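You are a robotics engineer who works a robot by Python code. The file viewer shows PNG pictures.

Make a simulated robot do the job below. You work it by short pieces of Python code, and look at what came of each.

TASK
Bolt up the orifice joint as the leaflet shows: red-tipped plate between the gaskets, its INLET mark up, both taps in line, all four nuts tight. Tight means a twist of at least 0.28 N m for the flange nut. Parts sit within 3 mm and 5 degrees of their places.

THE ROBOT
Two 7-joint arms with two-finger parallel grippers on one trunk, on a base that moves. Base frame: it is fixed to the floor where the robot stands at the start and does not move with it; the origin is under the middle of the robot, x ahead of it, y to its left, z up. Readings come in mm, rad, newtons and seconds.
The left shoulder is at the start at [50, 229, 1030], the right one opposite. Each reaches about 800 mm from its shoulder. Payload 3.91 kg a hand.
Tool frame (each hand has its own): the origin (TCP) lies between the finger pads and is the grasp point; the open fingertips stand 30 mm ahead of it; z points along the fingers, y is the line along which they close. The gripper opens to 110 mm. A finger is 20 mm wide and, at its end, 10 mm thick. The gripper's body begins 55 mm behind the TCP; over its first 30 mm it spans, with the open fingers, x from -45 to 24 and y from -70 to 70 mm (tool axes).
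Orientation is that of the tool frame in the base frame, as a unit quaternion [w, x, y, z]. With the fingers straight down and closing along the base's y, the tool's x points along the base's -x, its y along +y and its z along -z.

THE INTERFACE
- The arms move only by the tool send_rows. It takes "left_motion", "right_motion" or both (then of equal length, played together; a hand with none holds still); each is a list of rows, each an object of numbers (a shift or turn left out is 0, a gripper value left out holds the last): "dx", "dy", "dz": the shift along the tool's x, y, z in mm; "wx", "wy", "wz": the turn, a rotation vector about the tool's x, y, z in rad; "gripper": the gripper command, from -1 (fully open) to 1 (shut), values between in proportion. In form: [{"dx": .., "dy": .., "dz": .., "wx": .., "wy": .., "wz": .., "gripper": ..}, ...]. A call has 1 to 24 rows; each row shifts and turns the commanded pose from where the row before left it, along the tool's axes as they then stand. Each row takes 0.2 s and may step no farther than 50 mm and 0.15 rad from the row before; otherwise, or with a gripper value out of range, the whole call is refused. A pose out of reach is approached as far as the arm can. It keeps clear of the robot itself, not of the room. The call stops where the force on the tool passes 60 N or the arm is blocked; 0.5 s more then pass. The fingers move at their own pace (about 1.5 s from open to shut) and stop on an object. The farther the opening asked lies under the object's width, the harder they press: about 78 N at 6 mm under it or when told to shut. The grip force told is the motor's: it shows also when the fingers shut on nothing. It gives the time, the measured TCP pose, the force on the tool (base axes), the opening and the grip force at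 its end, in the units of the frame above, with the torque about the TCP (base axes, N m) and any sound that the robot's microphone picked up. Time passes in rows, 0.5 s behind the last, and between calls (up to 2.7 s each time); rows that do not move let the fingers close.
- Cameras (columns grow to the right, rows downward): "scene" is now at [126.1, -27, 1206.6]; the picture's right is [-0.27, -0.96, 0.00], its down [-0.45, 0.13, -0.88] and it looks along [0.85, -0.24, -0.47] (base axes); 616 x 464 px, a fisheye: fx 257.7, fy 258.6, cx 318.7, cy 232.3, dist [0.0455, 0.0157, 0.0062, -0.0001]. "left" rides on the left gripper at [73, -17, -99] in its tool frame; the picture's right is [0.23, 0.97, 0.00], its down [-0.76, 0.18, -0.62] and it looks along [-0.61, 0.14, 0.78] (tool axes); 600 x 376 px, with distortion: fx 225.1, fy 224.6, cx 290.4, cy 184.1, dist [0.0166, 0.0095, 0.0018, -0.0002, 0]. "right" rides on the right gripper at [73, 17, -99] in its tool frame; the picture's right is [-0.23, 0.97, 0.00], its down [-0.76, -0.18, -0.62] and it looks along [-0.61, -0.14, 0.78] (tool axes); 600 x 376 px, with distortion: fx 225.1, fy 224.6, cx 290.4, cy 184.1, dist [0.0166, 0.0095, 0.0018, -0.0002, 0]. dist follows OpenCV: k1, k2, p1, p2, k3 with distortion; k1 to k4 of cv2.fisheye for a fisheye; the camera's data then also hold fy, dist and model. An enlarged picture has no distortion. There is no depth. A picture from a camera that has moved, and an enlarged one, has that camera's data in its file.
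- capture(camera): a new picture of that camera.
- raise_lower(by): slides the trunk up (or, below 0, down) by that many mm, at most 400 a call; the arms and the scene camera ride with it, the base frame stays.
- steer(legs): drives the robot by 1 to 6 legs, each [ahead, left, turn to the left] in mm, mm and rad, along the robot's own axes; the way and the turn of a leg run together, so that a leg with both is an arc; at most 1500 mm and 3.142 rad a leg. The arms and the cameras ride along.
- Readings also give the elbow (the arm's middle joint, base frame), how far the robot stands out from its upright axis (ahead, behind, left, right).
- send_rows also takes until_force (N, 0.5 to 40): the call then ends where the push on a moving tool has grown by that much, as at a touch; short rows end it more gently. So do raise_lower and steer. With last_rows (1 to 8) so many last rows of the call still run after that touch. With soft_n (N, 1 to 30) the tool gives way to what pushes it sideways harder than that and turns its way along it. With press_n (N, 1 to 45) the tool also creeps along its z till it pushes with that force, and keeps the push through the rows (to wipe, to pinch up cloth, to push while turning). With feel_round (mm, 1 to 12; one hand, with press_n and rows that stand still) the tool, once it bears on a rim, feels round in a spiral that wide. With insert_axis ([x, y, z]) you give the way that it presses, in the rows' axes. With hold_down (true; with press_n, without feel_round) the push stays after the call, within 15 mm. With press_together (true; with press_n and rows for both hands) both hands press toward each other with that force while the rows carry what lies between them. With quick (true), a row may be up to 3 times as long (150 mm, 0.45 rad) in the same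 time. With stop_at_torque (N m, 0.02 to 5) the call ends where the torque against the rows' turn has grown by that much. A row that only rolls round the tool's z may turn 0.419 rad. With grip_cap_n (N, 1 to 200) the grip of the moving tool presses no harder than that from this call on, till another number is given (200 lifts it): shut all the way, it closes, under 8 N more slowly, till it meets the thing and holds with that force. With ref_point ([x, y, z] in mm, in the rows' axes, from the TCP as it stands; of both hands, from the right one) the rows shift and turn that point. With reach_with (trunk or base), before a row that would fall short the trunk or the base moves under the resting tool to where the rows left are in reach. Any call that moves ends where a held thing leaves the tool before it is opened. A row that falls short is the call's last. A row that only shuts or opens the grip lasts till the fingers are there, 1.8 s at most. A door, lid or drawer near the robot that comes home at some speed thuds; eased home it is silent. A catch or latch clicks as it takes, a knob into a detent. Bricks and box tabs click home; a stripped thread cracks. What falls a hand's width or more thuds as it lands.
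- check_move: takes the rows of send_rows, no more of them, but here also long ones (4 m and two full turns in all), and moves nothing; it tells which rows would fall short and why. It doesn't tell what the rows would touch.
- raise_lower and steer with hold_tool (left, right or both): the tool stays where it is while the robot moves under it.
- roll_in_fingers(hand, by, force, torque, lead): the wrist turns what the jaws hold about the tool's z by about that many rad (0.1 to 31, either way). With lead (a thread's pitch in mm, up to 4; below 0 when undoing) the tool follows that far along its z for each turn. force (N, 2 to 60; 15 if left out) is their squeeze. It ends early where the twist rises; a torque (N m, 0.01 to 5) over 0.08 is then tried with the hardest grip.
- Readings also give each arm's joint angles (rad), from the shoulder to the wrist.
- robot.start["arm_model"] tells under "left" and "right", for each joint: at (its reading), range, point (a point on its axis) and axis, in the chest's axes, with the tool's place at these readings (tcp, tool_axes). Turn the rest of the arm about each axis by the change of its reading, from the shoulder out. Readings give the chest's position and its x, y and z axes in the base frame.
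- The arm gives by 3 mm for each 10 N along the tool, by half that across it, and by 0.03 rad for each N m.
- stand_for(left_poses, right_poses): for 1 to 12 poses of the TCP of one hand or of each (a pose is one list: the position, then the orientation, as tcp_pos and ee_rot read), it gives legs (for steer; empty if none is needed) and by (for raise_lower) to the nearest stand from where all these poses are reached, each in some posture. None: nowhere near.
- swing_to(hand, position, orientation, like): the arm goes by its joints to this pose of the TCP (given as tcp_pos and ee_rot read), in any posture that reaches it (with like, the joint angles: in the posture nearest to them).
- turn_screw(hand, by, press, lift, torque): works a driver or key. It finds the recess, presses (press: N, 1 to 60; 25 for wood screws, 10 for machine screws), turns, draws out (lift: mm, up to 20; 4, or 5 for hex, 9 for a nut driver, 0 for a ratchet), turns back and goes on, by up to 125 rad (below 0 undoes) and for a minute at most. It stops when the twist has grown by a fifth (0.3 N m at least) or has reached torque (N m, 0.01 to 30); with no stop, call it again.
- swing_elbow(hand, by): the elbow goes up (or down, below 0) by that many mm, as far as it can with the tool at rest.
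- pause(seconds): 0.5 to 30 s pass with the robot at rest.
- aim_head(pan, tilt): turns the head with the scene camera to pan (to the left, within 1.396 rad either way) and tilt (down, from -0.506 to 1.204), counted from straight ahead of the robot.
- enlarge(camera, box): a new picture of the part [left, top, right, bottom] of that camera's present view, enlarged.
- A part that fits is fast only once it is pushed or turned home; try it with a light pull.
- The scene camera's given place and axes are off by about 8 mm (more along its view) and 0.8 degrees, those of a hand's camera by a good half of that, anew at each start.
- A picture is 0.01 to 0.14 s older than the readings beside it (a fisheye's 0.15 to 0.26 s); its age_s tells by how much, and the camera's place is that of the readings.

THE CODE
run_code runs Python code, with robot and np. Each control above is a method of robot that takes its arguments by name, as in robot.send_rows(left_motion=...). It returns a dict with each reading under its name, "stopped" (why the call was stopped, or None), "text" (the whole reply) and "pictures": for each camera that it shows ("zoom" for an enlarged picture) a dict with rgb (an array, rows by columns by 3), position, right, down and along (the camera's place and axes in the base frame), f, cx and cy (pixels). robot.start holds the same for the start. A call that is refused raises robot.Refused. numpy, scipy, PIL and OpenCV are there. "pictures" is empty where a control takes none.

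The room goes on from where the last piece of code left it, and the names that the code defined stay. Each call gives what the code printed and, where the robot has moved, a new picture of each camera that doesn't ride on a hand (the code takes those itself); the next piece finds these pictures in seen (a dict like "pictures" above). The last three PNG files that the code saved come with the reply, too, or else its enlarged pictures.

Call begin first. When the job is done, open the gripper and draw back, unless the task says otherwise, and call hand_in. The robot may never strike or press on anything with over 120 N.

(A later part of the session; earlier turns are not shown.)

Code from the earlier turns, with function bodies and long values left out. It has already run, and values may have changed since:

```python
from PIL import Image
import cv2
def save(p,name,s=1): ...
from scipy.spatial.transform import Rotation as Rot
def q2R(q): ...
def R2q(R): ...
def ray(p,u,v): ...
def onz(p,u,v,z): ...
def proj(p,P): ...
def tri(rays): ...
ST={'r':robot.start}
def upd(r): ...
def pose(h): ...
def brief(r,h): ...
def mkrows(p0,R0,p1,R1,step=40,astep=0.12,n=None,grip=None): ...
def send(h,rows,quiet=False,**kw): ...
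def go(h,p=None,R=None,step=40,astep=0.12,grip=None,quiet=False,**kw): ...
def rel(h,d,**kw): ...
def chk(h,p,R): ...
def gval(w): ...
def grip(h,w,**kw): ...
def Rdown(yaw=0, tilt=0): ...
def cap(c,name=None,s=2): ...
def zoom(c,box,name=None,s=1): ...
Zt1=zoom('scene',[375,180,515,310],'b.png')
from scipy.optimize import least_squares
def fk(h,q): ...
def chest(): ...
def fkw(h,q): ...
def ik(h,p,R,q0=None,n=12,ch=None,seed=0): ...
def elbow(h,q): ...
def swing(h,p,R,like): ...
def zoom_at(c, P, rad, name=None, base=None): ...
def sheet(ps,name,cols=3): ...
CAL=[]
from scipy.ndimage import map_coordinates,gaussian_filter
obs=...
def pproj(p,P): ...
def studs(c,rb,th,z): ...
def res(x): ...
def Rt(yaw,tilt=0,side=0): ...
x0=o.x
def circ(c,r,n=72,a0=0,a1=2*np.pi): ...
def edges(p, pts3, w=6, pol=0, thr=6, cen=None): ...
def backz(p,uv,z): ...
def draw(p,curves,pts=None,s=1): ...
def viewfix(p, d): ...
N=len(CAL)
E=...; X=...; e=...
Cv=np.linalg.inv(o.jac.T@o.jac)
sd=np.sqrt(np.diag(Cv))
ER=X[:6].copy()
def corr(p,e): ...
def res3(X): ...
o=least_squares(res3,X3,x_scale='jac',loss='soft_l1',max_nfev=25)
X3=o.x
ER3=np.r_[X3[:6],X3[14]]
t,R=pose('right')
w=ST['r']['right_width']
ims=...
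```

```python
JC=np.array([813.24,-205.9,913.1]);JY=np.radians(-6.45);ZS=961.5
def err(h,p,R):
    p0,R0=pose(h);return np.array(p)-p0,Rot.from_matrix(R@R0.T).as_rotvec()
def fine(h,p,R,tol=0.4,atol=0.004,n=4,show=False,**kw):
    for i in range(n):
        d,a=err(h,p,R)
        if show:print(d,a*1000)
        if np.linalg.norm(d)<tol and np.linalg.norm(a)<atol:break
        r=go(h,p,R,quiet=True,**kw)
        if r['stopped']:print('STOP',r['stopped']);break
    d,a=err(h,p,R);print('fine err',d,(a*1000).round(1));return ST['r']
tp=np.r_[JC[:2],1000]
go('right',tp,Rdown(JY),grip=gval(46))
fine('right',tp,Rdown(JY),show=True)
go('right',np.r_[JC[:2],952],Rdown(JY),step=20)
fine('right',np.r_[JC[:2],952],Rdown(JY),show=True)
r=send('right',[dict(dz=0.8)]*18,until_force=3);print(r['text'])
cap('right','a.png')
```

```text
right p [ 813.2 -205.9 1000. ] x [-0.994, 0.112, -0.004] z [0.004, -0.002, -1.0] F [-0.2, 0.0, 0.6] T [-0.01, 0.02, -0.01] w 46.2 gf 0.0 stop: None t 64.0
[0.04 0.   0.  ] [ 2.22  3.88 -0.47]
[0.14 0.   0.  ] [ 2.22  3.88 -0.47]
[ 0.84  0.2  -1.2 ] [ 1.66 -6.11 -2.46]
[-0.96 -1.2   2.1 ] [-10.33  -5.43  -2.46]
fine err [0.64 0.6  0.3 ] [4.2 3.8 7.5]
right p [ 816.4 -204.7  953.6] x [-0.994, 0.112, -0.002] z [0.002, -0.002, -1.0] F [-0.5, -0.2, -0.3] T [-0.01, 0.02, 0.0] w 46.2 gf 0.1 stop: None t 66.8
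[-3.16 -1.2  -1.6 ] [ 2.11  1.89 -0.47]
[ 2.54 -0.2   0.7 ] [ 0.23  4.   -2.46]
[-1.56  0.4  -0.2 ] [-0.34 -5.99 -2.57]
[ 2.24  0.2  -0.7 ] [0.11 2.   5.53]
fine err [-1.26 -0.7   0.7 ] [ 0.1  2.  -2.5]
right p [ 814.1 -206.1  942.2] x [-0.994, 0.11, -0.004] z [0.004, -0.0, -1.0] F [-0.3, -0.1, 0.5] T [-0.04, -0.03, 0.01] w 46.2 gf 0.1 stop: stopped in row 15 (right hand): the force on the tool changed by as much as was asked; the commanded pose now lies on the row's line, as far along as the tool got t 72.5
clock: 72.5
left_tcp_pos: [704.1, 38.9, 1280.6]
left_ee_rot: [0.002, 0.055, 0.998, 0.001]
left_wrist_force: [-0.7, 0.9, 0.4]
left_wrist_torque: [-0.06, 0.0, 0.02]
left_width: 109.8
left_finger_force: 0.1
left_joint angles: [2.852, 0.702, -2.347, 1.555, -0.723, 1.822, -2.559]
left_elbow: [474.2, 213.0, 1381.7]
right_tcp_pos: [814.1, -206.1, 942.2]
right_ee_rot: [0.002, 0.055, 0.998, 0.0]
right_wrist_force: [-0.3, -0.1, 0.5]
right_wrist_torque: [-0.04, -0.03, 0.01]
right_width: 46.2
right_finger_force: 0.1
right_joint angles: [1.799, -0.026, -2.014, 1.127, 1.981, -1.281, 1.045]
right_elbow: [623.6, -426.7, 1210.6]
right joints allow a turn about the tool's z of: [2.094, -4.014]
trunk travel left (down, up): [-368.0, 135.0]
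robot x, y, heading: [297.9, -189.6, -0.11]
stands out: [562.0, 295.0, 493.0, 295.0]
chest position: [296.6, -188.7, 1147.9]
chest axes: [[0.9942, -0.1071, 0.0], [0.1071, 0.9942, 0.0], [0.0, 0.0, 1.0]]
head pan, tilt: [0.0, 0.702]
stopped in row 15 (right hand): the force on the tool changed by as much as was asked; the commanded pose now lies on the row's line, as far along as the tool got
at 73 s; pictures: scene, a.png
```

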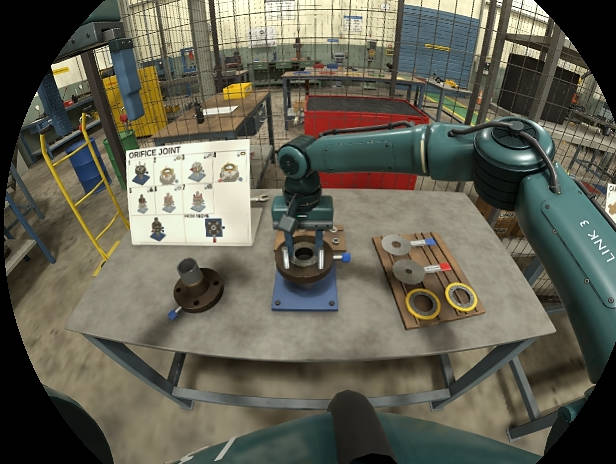

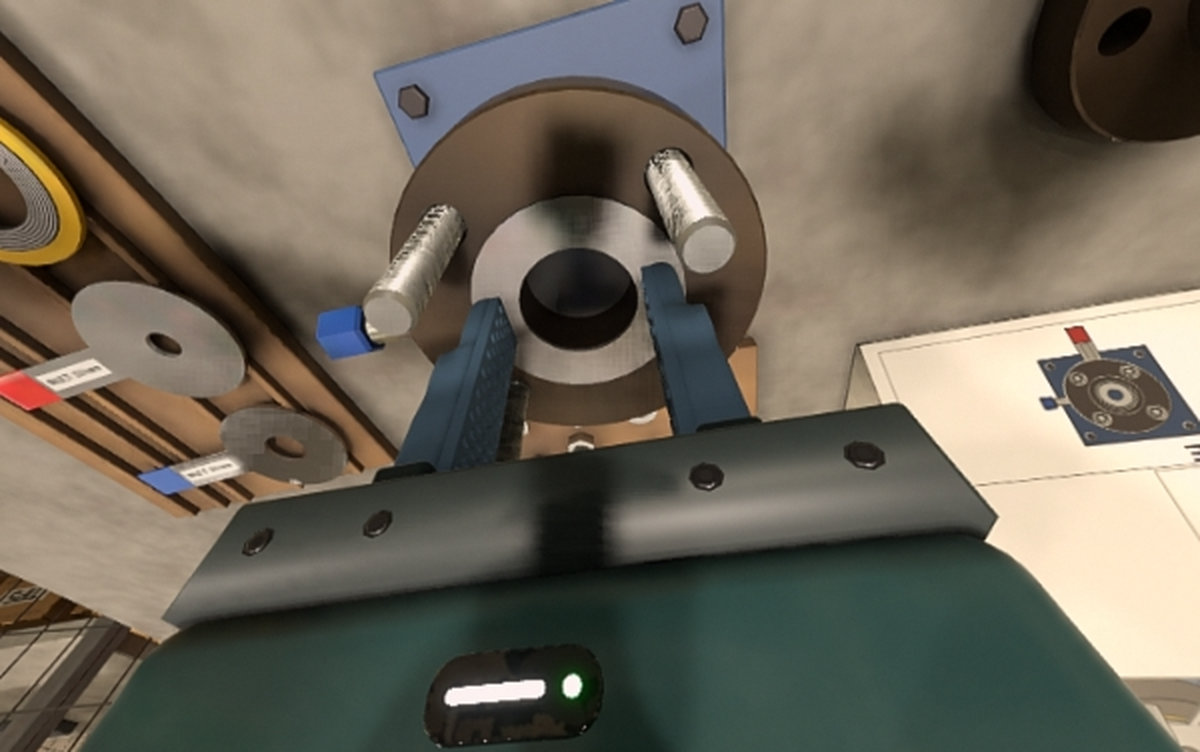

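```python
def fitcirc(P,r=None,w=0.3):
    def f(x): return np.hypot(P[:,0]-x[0],P[:,1]-x[1])-(x[2] if r is None else r)
    c=P[:,:2].mean(0);o=least_squares(f,np.r_[c,np.mean(np.linalg.norm(P[:,:2]-c,axis=1))],loss='cauchy',f_scale=w)
    return o.x[:2],(o.x[2] if r is None else r),float(np.median(np.abs(o.fun)))
def findcirc(p,c,r,pol=0,ws=(14,5,3),fixr=False,thr=8,n=72,a0=0,a1=2*np.pi):
    c=np.array(c,float)
    for w in ws:
        uv=edges(p,circ(c,r,n),w,pol,thr);P=backz(p,uv,c[2])
        cc,rr,m=fitcirc(P,r if fixr else None);c[:2]=cc;r=rr
    return c,r,m,uv
def rz(P,rad,name=None): 
    z=zoom_at('right',P,rad,name);z['tcp']=pose('right');return corr(z,ER)
send('right',[dict(dz=-10)])
cmd=np.zeros(3)
for d in [(0,0,0),(0,0,0),(1,0,0),(1,0,0),(1,0,0),(-1,0,0),(-1,0,0),(-1,0,0),(0,1,0),(0,1,0),(0,-1,0),(0,-1,0),(0,0,-1),(0,0,1)]:
    r=send('right',[dict(dx=d[0],dy=d[1],dz=d[2])],quiet=True);cmd+=Rdown(JY)@d
    p=rz(JC,26);c,rr,m,uv=findcirc(p,JC,20.3,+1)
    t=pose('right')[0]
    print(d,'cmd',cmd,'read',t,'cam',(t-(c-JC))[:2],'r',round(rr,2),round(m,2),r['chest position'])
```

```text
right p [ 811.6 -206.5  951.8] x [-0.994, 0.11, -0.004] z [0.004, -0.0, -1.0] F [0.6, -0.3, 0.5] T [0.01, 0.04, 0.03] w 46.2 gf 0.2 stop: None t 73.2
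(0, 0, 0) cmd [0. 0. 0.] read [ 811.7 -206.6  951.7] cam [ 812.18 -206.59] r 20.34 0.02 [296.6, -188.7, 1147.9]
(0, 0, 0) cmd [0. 0. 0.] read [ 811.8 -206.5  951.6] cam [ 812.31 -206.52] r 20.33 0.03 [296.6, -188.7, 1147.9]
(1, 0, 0) cmd [-0.99  0.11  0.  ] read [ 811.6 -207.4  952.5] cam [ 812.27 -207.56] r 20.18 0.02 [296.6, -188.7, 1147.9]
(1, 0, 0) cmd [-1.99  0.22  0.  ] read [ 810.7 -206.2  951.4] cam [ 809.71 -205.5 ] r 20.33 0.02 [296.6, -188.7, 1147.9]
(1, 0, 0) cmd [-2.98  0.34  0.  ] read [ 810.9 -206.2  951.6] cam [ 809.85 -205.43] r 20.33 0.03 [296.6, -188.7, 1147.9]
(-1, 0, 0) cmd [-1.99  0.22  0.  ] read [ 810.7 -205.7  954.2] cam [ 810.48 -205.32] r 20.24 0.02 [296.6, -188.7, 1147.9]
(-1, 0, 0) cmd [-0.99  0.11  0.  ] read [ 811.2 -205.9  952.4] cam [ 810.84 -206.84] r 20.3 0.03 [296.6, -188.7, 1147.9]
(-1, 0, 0) cmd [ 0. -0.  0.] read [ 813.1 -205.1  952.7] cam [ 811.5  -204.12] r 20.5 0.03 [296.6, -188.7, 1147.9]
(0, 1, 0) cmd [0.11 0.99 0.  ] read [ 813.  -205.   952.7] cam [ 811.36 -204.  ] r 20.51 0.02 [296.6, -188.7, 1147.9]
(0, 1, 0) cmd [0.22 1.99 0.  ] read [ 813.7 -203.6  952.4] cam [ 813.98 -203.59] r 20.38 0.02 [296.6, -188.7, 1147.9]
(0, -1, 0) cmd [0.11 0.99 0.  ] read [ 812.7 -204.7  951.9] cam [ 811.8 -205.6] r 20.21 0.02 [296.6, -188.7, 1147.9]
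(0, -1, 0) cmd [0. 0. 0.] read [ 812.7 -204.7  951.9] cam [ 811.81 -205.55] r 20.22 0.03 [296.6, -188.7, 1147.9]
(0, 0, -1) cmd [0. 0. 1.] read [ 813.3 -205.7  953.5] cam [ 812.38 -205.88] r 20.33 0.02 [296.6, -188.7, 1147.9]
(0, 0, 1) cmd [0. 0. 0.] read [ 812.1 -206.   951.6] cam [ 811.9  -205.75] r 20.34 0.02 [296.6, -188.7, 1147.9]
at 79 s; pictures: scene, 164_zoom.png, 167_zoom.png, 170_zoom.png
```

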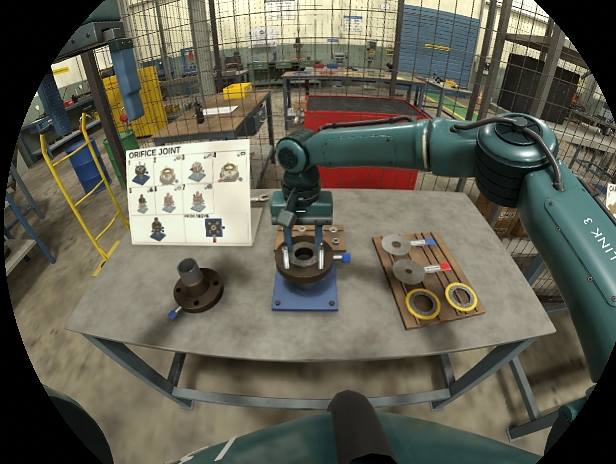

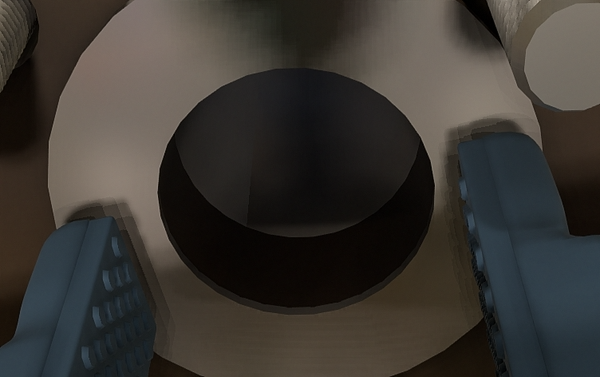

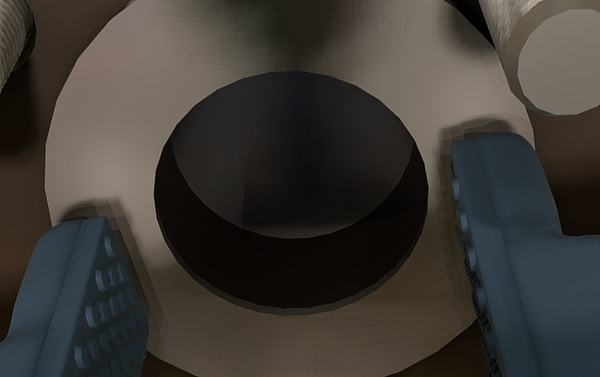

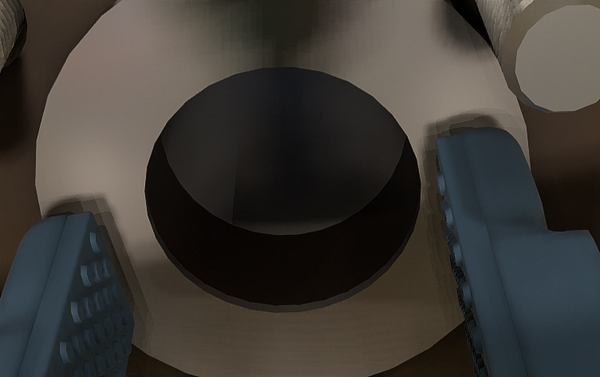

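```python
A=[]
for p in CAL:
    t,R=p['tcp'];M=np.stack([p['right'],p['down'],p['along']],1)
    A.append((R.T@(p['position']-t),Rot.from_matrix(R.T@M)))
Mm=Rot.concatenate([a[1] for a in A]).mean()
for a in A: print(a[0],(Mm.inv()*a[1]).as_rotvec()*1000)
print(np.mean([a[0] for a in A],0),Mm.as_matrix().T.round(4).tolist())
```

```text
[ 74.03  16.25 -98.41] [ 0.91 -1.25 -0.09]
[ 74.76  17.24 -98.48] [-2.62  1.85  0.32]
[ 72.99  17.5  -99.58] [0.36 1.24 0.  ]
[ 73.39  16.71 -98.27] [0.65 0.77 0.79]
[ 75.1   16.62 -98.99] [-0.19  0.09 -0.01]
[ 73.43  16.13 -99.87] [ 2.65 -0.5   0.41]
[ 73.72  18.27 -98.95] [ 0.13  1.04 -3.17]
[ 72.71  17.25 -99.87] [ 0.28 -2.65  0.19]
[ 73.89  16.44 -98.85] [-1.93  0.17 -0.94]
[ 73.56  16.51 -98.65] [0.66 1.22 2.13]
[ 74.17  17.   -97.95] [-1.38 -0.88  0.02]
[  74.03   16.33 -100.18] [-0.35  0.22 -2.15]
[ 74.23  15.31 -98.62] [-0.37  1.31  0.91]
[  72.65   16.87 -100.34] [-0.9  -3.21 -0.28]
[ 72.64  17.94 -99.59] [1.82 0.52 2.05]
[ 72.83  16.52 -99.53] [ 0.28  0.06 -0.19]
[ 73.63  16.81 -99.13] [[-0.2275, 0.9738, 0.0004], [-0.7617, -0.1776, -0.6231], [-0.6067, -0.1421, 0.7821]]
at 79 s; pictures: none, as the robot has not moved
```

```python
CP0=np.mean([a[0] for a in A],0);CM0=Mm.as_matrix()
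CP=CP0+CM0@ER[:3];CM=CM0@Rot.from_rotvec(ER[3:6]).as_matrix()
print(CP)
def tcam(p,t,R):
    q=dict(p);q['position']=np.array(t)+R@CP;M=R@CM
    q['right'],q['down'],q['along']=M[:,0],M[:,1],M[:,2];return q
def meas_rel(P,rad,r,R,pol=1):
    t=pose('right')[0];p=tcam(zoom_at('right',P,rad),t,R)
    c,rr,m,uv=findcirc(p,P,r,pol)
    c2=p['position']+(c-p['position'])*r/rr
    return c2-t
R=Rdown(JY);cmd=np.zeros(3)
for d in [(0,0,0),(1,0,0),(1,0,0),(1,0,0),(-1,0,0),(-1,0,0),(-1,0,0),(0,1,0),(0,1,0),(0,-1,0),(0,-1,0),(.3,0,0),(.3,0,0),(0,.3,0),(0,0,-1),(0,0,1),(0,0,-40),(0,0,40)]:
    r=send('right',[dict(dx=d[0],dy=d[1],dz=d[2])],quiet=True);cmd+=Rdown(JY)@d
    t=pose('right')[0];tt=JC-meas_rel(JC,26,20.3,R)
    print(d,'cmd',cmd,'read-cmd',t-cmd,'pic-cmd',tt-cmd,(err('right',t,R)[1]*1000).round(0))
sheet([np.zeros((8,8,3),np.uint8)],'a.png',1)
```

```text
[  76.57   19.28 -105.  ]
(0, 0, 0) cmd [0. 0. 0.] read-cmd [ 812.1 -206.   951.5] pic-cmd [ 812.73 -206.32  952.47] [ 0.  4. -3.]
(1, 0, 0) cmd [-0.99  0.11  0.  ] read-cmd [ 811.69 -207.21  952.2 ] pic-cmd [ 812.59 -206.32  952.3 ] [ 2.  4. -3.]
(1, 0, 0) cmd [-1.99  0.22  0.  ] read-cmd [ 813.09 -205.62  951.6 ] pic-cmd [ 812.52 -206.27  952.39] [ 2.  4. -3.]
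(1, 0, 0) cmd [-2.98  0.34  0.  ] read-cmd [ 814.18 -205.84  951.7 ] pic-cmd [ 813.69 -206.45  952.49] [ 0.  4. -3.]
(-1, 0, 0) cmd [-1.99  0.22  0.  ] read-cmd [ 814.49 -205.22  953.5 ] pic-cmd [ 813.   -205.48  952.6 ] [ 0.  4. -3.]
(-1, 0, 0) cmd [-0.99  0.11  0.  ] read-cmd [ 813.59 -206.31  953.3 ] pic-cmd [ 813.17 -205.54  952.59] [ 0.  4. -2.]
(-1, 0, 0) cmd [ 0. -0.  0.] read-cmd [ 813.1 -205.6  952.2] pic-cmd [ 813.   -206.31  952.55] [ 2.  2. -2.]
(0, 1, 0) cmd [0.11 0.99 0.  ] read-cmd [ 812.39 -205.89  951.6 ] pic-cmd [ 813.03 -206.48  952.52] [ 2.  2. -2.]
(0, 1, 0) cmd [0.22 1.99 0.  ] read-cmd [ 812.98 -206.89  952.1 ] pic-cmd [ 812.99 -206.42  952.54] [ 2.  2. -2.]
(0, -1, 0) cmd [0.11 0.99 0.  ] read-cmd [ 812.29 -205.19  953.  ] pic-cmd [ 812.93 -206.34  952.37] [ 2.  2. -2.]
(0, -1, 0) cmd [0. 0. 0.] read-cmd [ 813.7 -206.1  952. ] pic-cmd [ 813.97 -207.    952.96] [ 2.  2. -2.]
(0.3, 0, 0) cmd [-0.3   0.03  0.  ] read-cmd [ 813.   -207.43  952.7 ] pic-cmd [ 813.23 -206.9   952.8 ] [ 2.  2. -2.]
(0.3, 0, 0) cmd [-0.6   0.07  0.  ] read-cmd [ 813.3  -207.57  952.8 ] pic-cmd [ 813.61 -206.96  952.91] [ 2.  2. -2.]
(0, 0.3, 0) cmd [-0.56  0.37  0.  ] read-cmd [ 813.56 -206.47  953.4 ] pic-cmd [ 813.78 -206.38  953.05] [ 2.  2. -2.]
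(0, 0, -1) cmd [-0.56  0.37  1.  ] read-cmd [ 814.06 -205.47  952.9 ] pic-cmd [ 813.72 -206.2   952.93] [ 2.  2. -2.]
(0, 0, 1) cmd [-0.56  0.37  0.  ] read-cmd [ 812.36 -207.27  952.2 ] pic-cmd [ 812.73 -206.01  953.23] [ 2.  2. -2.]
(0, 0, -40) cmd [-0.56  0.37 40.  ] read-cmd [ 814.16 -204.97  952.1 ] pic-cmd [ 814.27 -205.29  952.35] [ 2. -0. -2.]
(0, 0, 40) cmd [-0.56  0.37  0.  ] read-cmd [ 813.36 -206.87  953.5 ] pic-cmd [ 813.77 -206.56  953.74] [-0. -4. -0.]
at 87 s; pictures: scene, a.png
```

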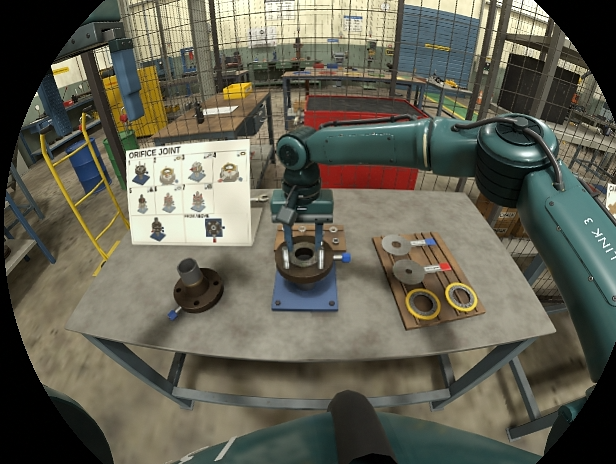

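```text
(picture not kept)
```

```python
CMD={'right':[np.array([813.3,-206.3,952.7])+cmd,Rdown(JY)],'left':list(pose('left'))}
def sync(h): CMD[h]=list(pose(h))
def go(h,p=None,R=None,step=40,astep=0.12,grip=None,quiet=False,n=None,**kw):
    p0,R0=CMD[h]
    p=p0.copy() if p is None else np.array(p,float)
    R=R0 if R is None else R
    r=send(h,mkrows(p0,R0,p,R,step,astep,n=n,grip=grip),quiet=quiet,**kw)
    if r['stopped'] or 'out of reach' in r['text']:
        t,Rm=pose(h);d=p-p0;L=np.linalg.norm(d)
        if 'out of reach' in r['text']: print([l for l in r['text'].split('\n') if 'out of reach' in l])
        if r['stopped'] and 'row\'s line' in r['stopped'] and L>1e-6 and np.allclose(R,R0,atol=1e-3):
            CMD[h]=[p0+d/L*((t-p0)@d/L),R]
        else: CMD[h]=[t,Rm];print('resynced')
    else: CMD[h]=[p,R]
    return r
def rel(h,d,**kw): return go(h,CMD[h][0]+np.array(d,float),None,**kw)
def off(h='right'):
    d,a=err(h,*CMD[h]);print('cmd-read',d,(a*1000).round(0))
def best(h='right'):
    # best guess of the true pose: mean of commanded and read
    t,R=pose(h);p,Rc=CMD[h]
    if np.linalg.norm(t-p)>4 or np.linalg.norm(Rot.from_matrix(R@Rc.T).as_rotvec())>0.02: return t,R
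    return 0.5*(t+p),R
def shot(P,rad,name=None):
    z=zoom_at('right',P,rad,name);t,R=best();q=tcam(z,t,R);q['tcp']=(t,R);return q
for uv in [(245,392),(427,376),(166,270),(107,180),(325,259)]: print(onz(Zt1,*uv,825))
go('right',[813,-206,1020],grip=-1)
go('right',[745,-470,960],Rdown(JY));off()
cap('right','a.png')
```

```text
[ 700.58 -473.12  825.  ]
[ 700.71 -579.8   825.  ]
[ 802.51 -473.02  825.  ]
[ 902.26 -472.39  825.  ]
[ 801.78 -579.92  825.  ]
right p [ 813.7 -206.8 1021.4] x [-0.994, 0.11, 0.002] z [-0.002, 0.002, -1.0] F [-0.2, 0.1, -1.0] T [0.02, -0.01, 0.0] w 110.2 gf 0.1 stop: None t 88.4
right p [ 746.4 -470.2  960.5] x [-0.994, 0.11, 0.002] z [-0.002, 0.004, -1.0] F [-0.2, 0.1, 0.0] T [-0.01, 0.0, 0.0] w 110.2 gf 0.1 stop: None t 90.2
cmd-read [-1.4  0.2 -0.5] [-4. -2. -2.]
at 90 s; pictures: scene, a.png
```

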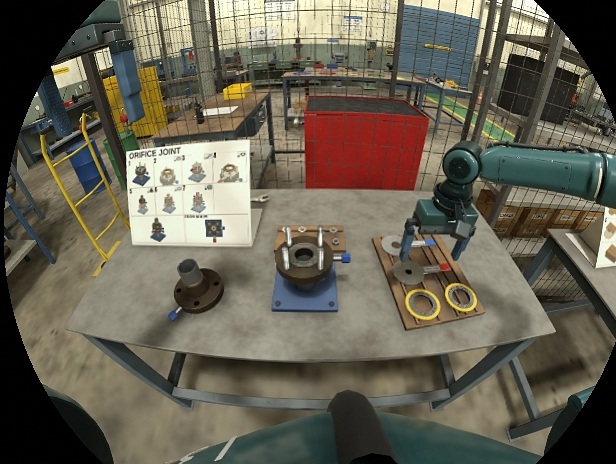

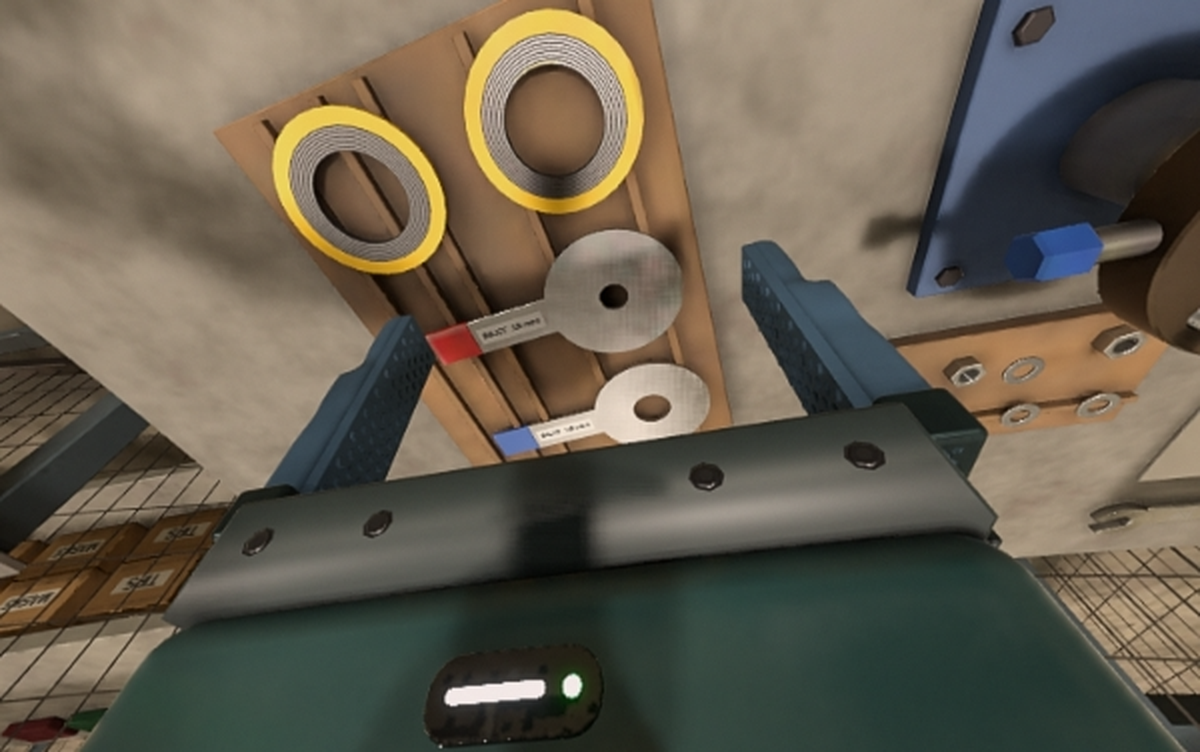

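```python
G1=np.array([703,-470,825.]);G2=np.array([703,-577,825.]);PR=np.array([805,-470,825.]);PB=np.array([905,-470,825.])
TV=[]
for pt in ([745,-470,960],[690,-450,940],[720,-570,940],[800,-520,950],[830,-470,930]):
    go('right',pt,Rdown(0),quiet=True);off()
    full=cap('right');d={}
    for k,P in dict(g1=G1,g2=G2,pr=PR).items():
        uv=proj(full,P)[0]
        if 40<uv[0]<560 and 25<uv[1]<200: d[k]=shot(P,52)
    TV.append(d)
ims=[p for d in TV for p in d.values()];print([list(d) for d in TV])
sheet(ims,'a.png',3)
```

```text
cmd-read [-1.6  0.  -0.6] [-2.  0. -2.]
cmd-read [-1.7  1.  -1.1] [-2.  2. -2.]
cmd-read [1.2 2.3 0.6] [-4.  0. -2.]
cmd-read [-2.   0.4  2.1] [-2. -2.  0.]
cmd-read [-1.8 -2.8  2.4] [-2.  0. -2.]
[['g1', 'g2', 'pr'], ['g1', 'g2', 'pr'], ['g1', 'g2', 'pr'], ['pr'], ['pr']]
at 95 s; pictures: scene, a.png
```

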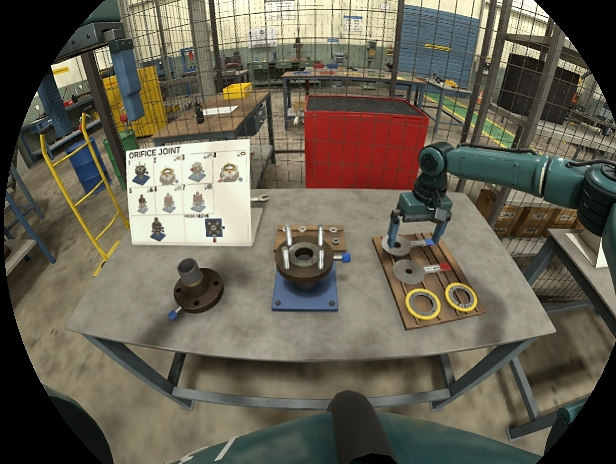

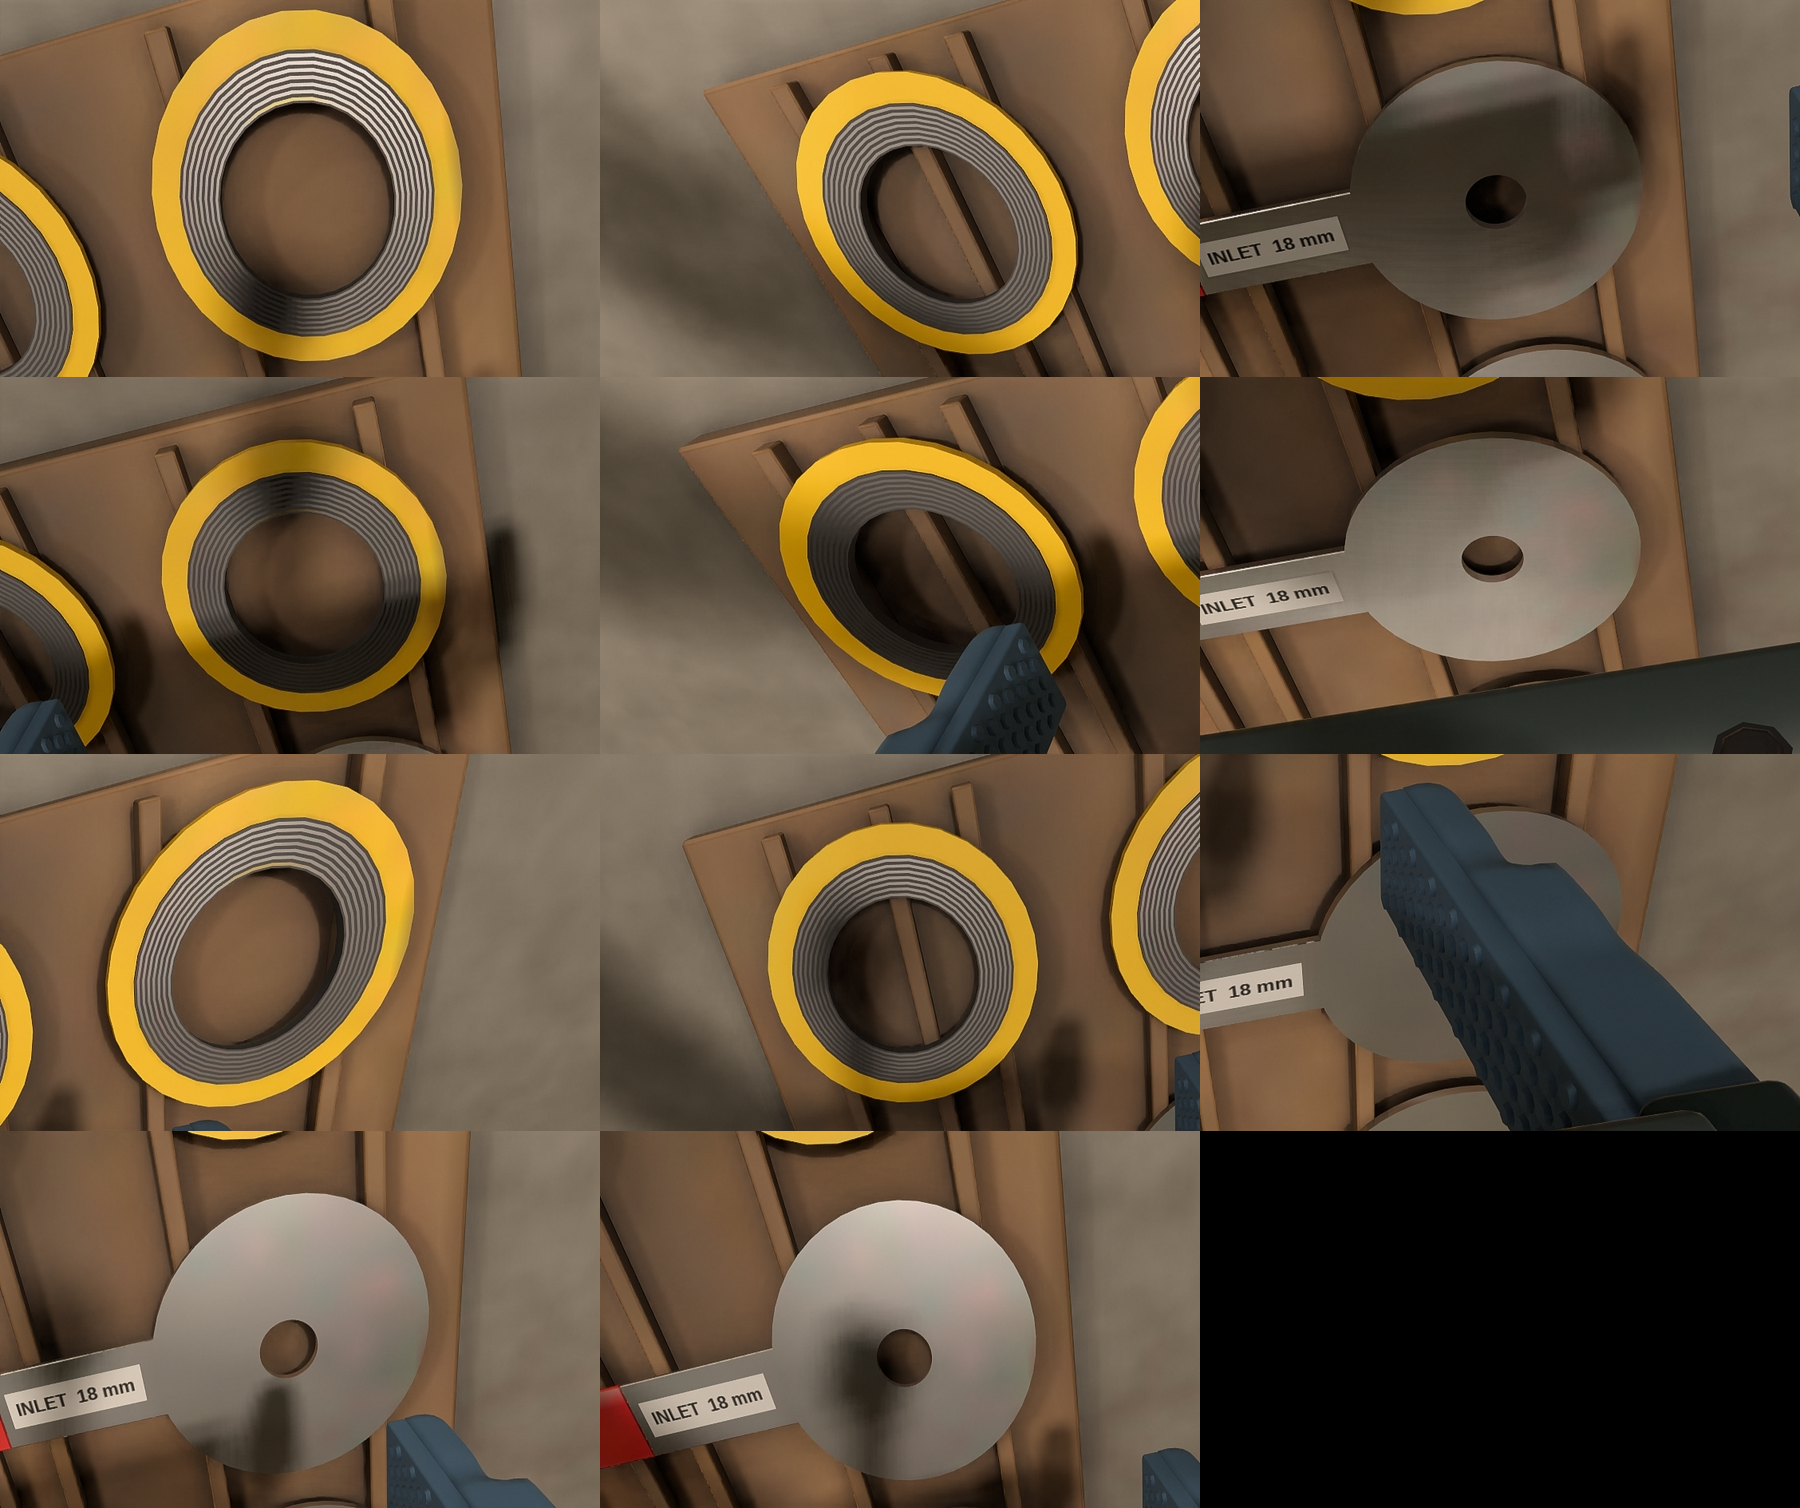

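```python
def yellow(p):
    q=dict(p);q.pop('_g',None);a=p['rgb'].astype(float);y=np.clip((a[...,0]+a[...,1])/2-a[...,2]-30,0,90)*2.5
    q['rgb']=np.repeat(y[...,None],3,2).astype(np.uint8);return q
def multi(ps,c,r,pol,ws=(20,8,3,3),thr=8,fixz=False,fixr=False):
    x=np.r_[c,r].astype(float)
    for w in ws:
        Es=[]
        for p in ps:
            cc,rr,m,uv=findcirc(p,x[:3],x[3],pol,ws=(w,min(w,4),3),thr=thr);Es.append(uv)
        def f(y):
            o=[]
            for p,uv in zip(ps,Es):
                P=backz(p,uv,x[2] if fixz else y[2]);o+=list(np.hypot(P[:,0]-y[0],P[:,1]-y[1])-(x[3] if fixr else y[3]))
            return np.array(o)
        x=least_squares(f,x,loss='soft_l1',f_scale=0.4).x
    per=[fitcirc(backz(p,uv,x[2])) for p,uv in zip(ps,Es)]
    print(x,[(a.round(1).tolist(),round(float(b),2),round(c,2)) for a,b,c in per]);return x,Es
for k,P in (('g1',G1),('g2',G2)):
    ps=[yellow(d[k]) for d in TV if k in d]
    x,Es=multi(ps,P,42.5,-1);x2,_=multi(ps,x[:3],34.5,1,ws=(8,3))
ps=[TV[i]['pr'] for i in (0,1,3,4)]
x,Es=multi(ps,PR,42.5,0);x2,Es2=multi(ps,x[:3],9,0,ws=(8,3))
sheet([draw(p,[circ(x[:3],x[3]),circ(x2[:3],x2[3],24)],uv) for p,uv in zip(ps,Es)],'a.png',2)
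```

```text
[ 708.38 -467.66  822.35   42.76] [([708.0, -468.3], 42.62, 0.05), ([708.3, -467.2], 42.76, 0.13), ([708.8, -467.6], 42.82, 0.13)]
[ 708.41 -467.62  823.41   34.93] [([707.9, -468.2], 34.86, 0.05), ([708.4, -467.1], 35.0, 0.07), ([708.7, -467.6], 34.87, 0.05)]
[ 707.66 -575.46  822.96   42.61] [([707.1, -576.0], 42.64, 0.08), ([707.8, -575.1], 42.6, 0.07), ([708.0, -575.5], 42.53, 0.06)]
[ 707.8  -575.5   823.53   34.89] [([707.2, -576.1], 34.88, 0.05), ([707.9, -575.0], 35.01, 0.04), ([708.1, -575.5], 34.85, 0.05)]
[ 809.71 -467.75  820.15   42.95] [([808.8, -469.0], 42.82, 0.04), ([809.9, -467.9], 42.87, 0.03), ([809.6, -467.9], 43.07, 0.02), ([810.1, -466.5], 42.95, 0.03)]
[ 809.78 -467.79  820.1     9.09] [([808.8, -469.0], 8.99, 0.04), ([809.9, -467.9], 9.01, 0.03), ([809.7, -467.9], 9.07, 0.02), ([810.1, -466.4], 8.98, 0.06)]
at 95 s; pictures: a.png
```

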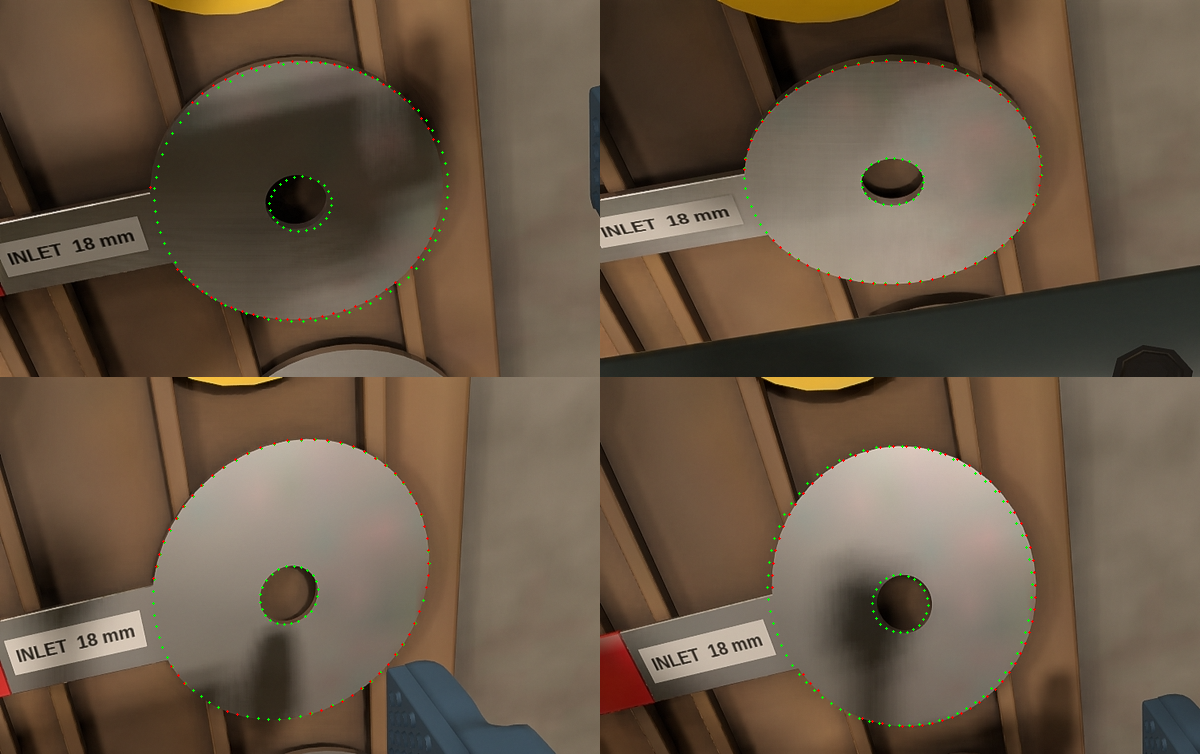

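```python
def settle(h='right',n=2): return send(h,[dict(dx=0)]*n,quiet=True)
G1=np.array([708.4,-467.6,822.3]);G2=np.array([707.7,-575.5,822.3]);PR=np.array([809.7,-467.8,820.8])
go('right',[G1[0],G1[1],900],Rdown(0),grip=gval(96),quiet=True)
go('right',[G1[0],G1[1],862],step=15);settle();off()
p=shot(G1,58,'a.png');c,r,m,uv=findcirc(yellow(p),G1+[0,0,.3],34.9,+1)
print(c,r,m,'rel',(p['position']+(c-p['position'])*34.9/r)-p['tcp'][0])
zoom('scene',[385,255,465,335],'b.png')
```

```text
right p [ 708.7 -466.4  861.4] x [-1.0, -0.002, -0.0] z [-0.0, 0.002, -1.0] F [-0.5, 0.2, 0.1] T [-0.03, -0.01, 0.0] w 95.9 gf 0.0 stop: None t 97.3
cmd-read [-0.3 -1.1  0.9] [-2.  0. -2.]
[ 708.71 -468.53  822.6 ] 35.48259574593892 0.06930103356095074 rel [ -1.1   -1.15 -36.59]
at 98 s; pictures: scene, a.png, b.png
```

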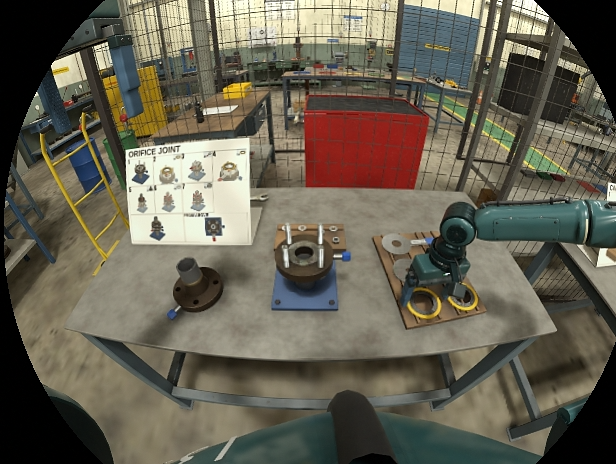

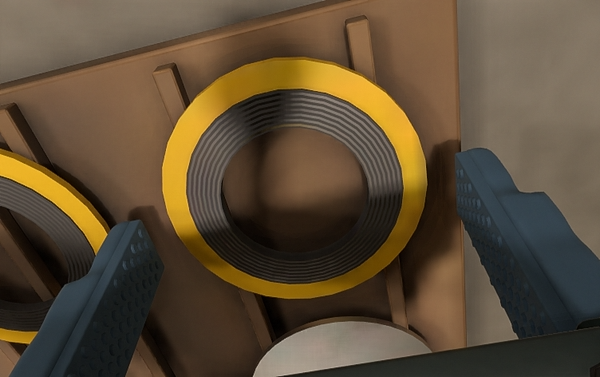

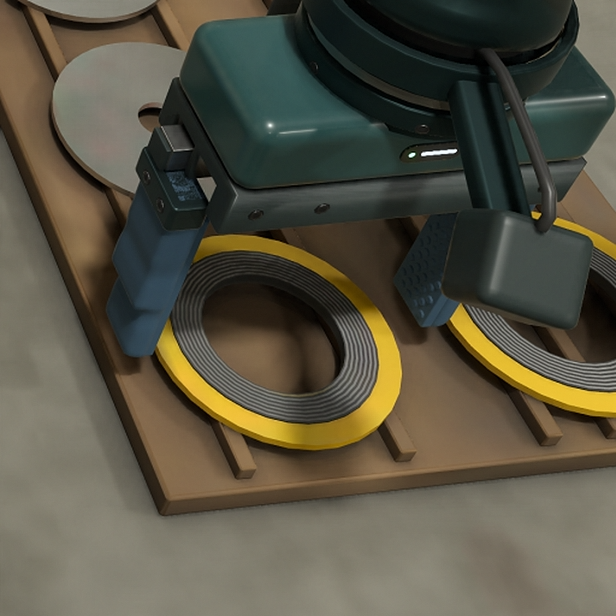

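```python
def touch(h,dist,f=2.5,step=0.6,quiet=True):
    n=int(np.ceil(dist/step));p0,R0=CMD[h];done=0
    while done<n:
        k=min(24,n-done)
        r=go(h,CMD[h][0]+R0[:,2]*step*k,None,n=k,until_force=f,quiet=True);done+=k
        if r['stopped']:break
    print('touch' if r['stopped'] else 'NO touch','read',pose(h)[0],'cmd',CMD[h][0],'F',r[h+'_wrist_force'],(r['stopped'] or '')[:40]);return r
rel('right',[-0.5,-1.0,0],grip=gval(74),quiet=True);settle(n=3)
touch('right',14)
p=shot(G1,58,'a.png');c,r,m,uv=findcirc(yellow(p),G1+[0,0,.3],34.9,+1)
print(c,r,m,'rel',(p['position']+(c-p['position'])*34.9/r)-p['tcp'][0])
```

```text
touch read [ 708.4 -468.8  853.8] cmd [ 707.9 -468.6  853.8] F [0.5, -0.1, 1.0] stopped in row 17 (right hand): the forc
[ 708.89 -468.3   822.6 ] 35.35050016257179 0.08282784240936891 rel [ -0.25   0.63 -29.46]
at 103 s; pictures: scene, a.png
```

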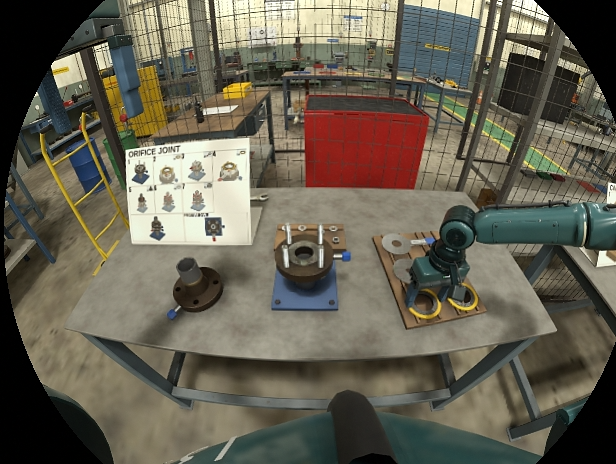

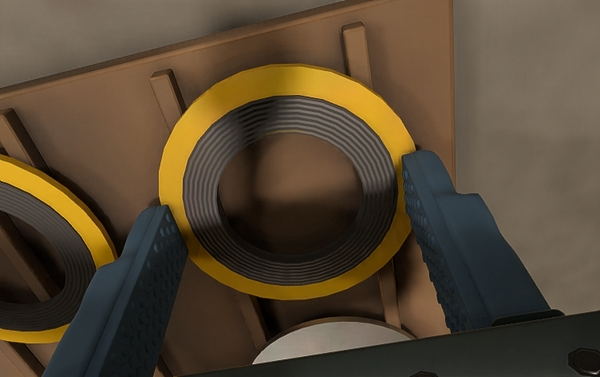

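```python
rel('right',[0,0,5],quiet=True)
grip('right',95,quiet=True)
go('right',[707.8,-468.2,848.0],step=2,until_force=4);settle();off()
r=send('right',[dict(gripper=1.0)],grip_cap_n=20);settle(n=3);brief(ST['r'],'right')
rel('right',[0,0,15],step=3);settle()
p=shot(G1+[0,0,17],58,'a.png')
def held_gasket(name=None):
    t=np.zeros(3);R=np.eye(3);tt,RR=best()
    p=shot(tt+RR@[0,0,24],58,name);q=tcam(p,t,np.diag([-1.,1,-1]))
    c,r,m,uv=findcirc(yellow(q),[0,0,-24],34.9,+1)
    c2=q['position']+(c-q['position'])*34.9/r
    # tilt too
    def f(x):
        Rm=Rot.from_rotvec([x[3],x[4],0]).as_matrix();n=Rm[:,2]
        d=((uv[:,0]-q['cx'])/q['f'])[:,None]*q['right']+((uv[:,1]-q['cy'])/q['f'])[:,None]*q['down']+q['along']
        P=q['position']+d*(((x[:3]-q['position'])@n)/(d@n))[:,None]
        return np.linalg.norm(P-x[:3],axis=1)-34.9
    o=least_squares(f,np.r_[c2,0,0],loss='cauchy',f_scale=0.2)
    print('held (ahead,left,up of TCP)',c2,'with tilt',o.x[:3],np.degrees(o.x[3:]),'res',m);return c2
hg=held_gasket('a.png')
```

```text
right p [ 708.9 -468.8  848.1] x [-1.0, -0.002, -0.0] z [-0.0, 0.002, -1.0] F [-0.7, 0.3, 0.9] T [-0.01, -0.01, 0.01] w 94.8 gf 0.0 stop: None t 105.9
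cmd-read [-1.1  0.4 -0.3] [-4.  0. -4.]
right p [ 708.9 -468.6  848.4] x [-1.0, -0.004, -0.0] z [-0.0, 0.004, -1.0] F [0.8, 0.7, 0.0] T [0.02, -0.03, -0.01] w 83.4 gf 21.8 stop: None t 107.6
right p [ 708.9 -468.6  848.4] x [-1.0, -0.002, -0.0] z [-0.0, 0.004, -1.0] F [-0.4, 0.1, -0.1] T [0.02, 0.02, 0.0] w 82.9 gf 20.9 stop: None t 108.3
right p [ 708.2 -467.4  862.2] x [-1.0, -0.004, -0.0] z [-0.0, 0.002, -1.0] F [-0.6, -0.6, -1.2] T [0.0, 0.0, 0.01] w 82.9 gf 21.1 stop: None t 109.6
held (ahead,left,up of TCP) [  0.13  -0.44 -24.18] with tilt [  0.18  -0.43 -24.32] [-0.16 -0.16] res 0.08624618438657095
at 110 s; pictures: scene, a.png
```

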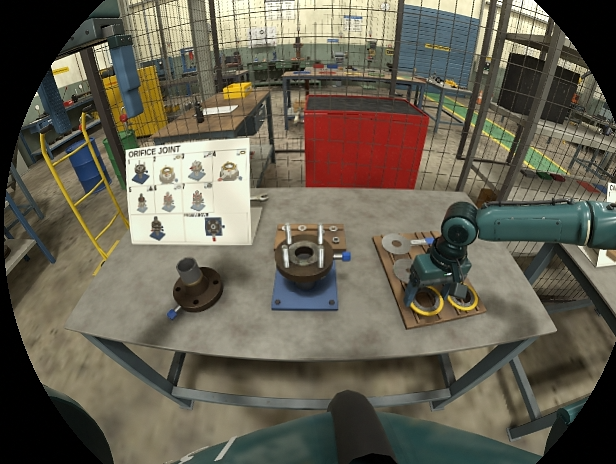

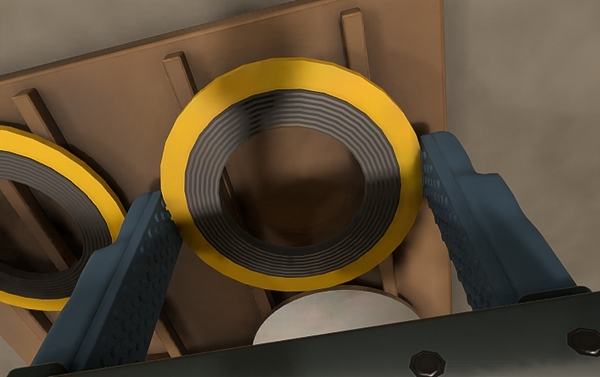

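```python
go('right',[708,-468,1020],step=25,quiet=True)
go('right',[JC[0],JC[1]+0.4,1020],Rdown(JY),step=25,quiet=True)
go('right',[JC[0],JC[1]+0.4,996],step=8);settle();off()
hg=held_gasket('a.png')
t,R=best()
p=shot([JC[0],JC[1],955],62)
S=studs(JC,49.1,JY,ZS)
Image.fromarray(draw(p,[circ(s,5,16) for s in S.values()]+[circ(JC,20.3),circ(JC,36.3)],s=2)).save('a.png')
zoom('scene',[268,205,343,280],'b.png')
```

```text
right p [ 811.4 -205.4  995.7] x [-0.994, 0.108, 0.002] z [-0.002, -0.004, -1.0] F [0.3, -1.1, -0.3] T [0.0, -0.01, -0.01] w 82.9 gf 21.2 stop: None t 115.9
cmd-read [1.84 0.   0.1 ] [ 4. -2. -5.]
held (ahead,left,up of TCP) [  0.17  -0.5  -24.36] with tilt [  0.26  -0.47 -24.57] [-0.32 -0.23] res 0.08105889917301567
at 116 s; pictures: scene, a.png, b.png
```

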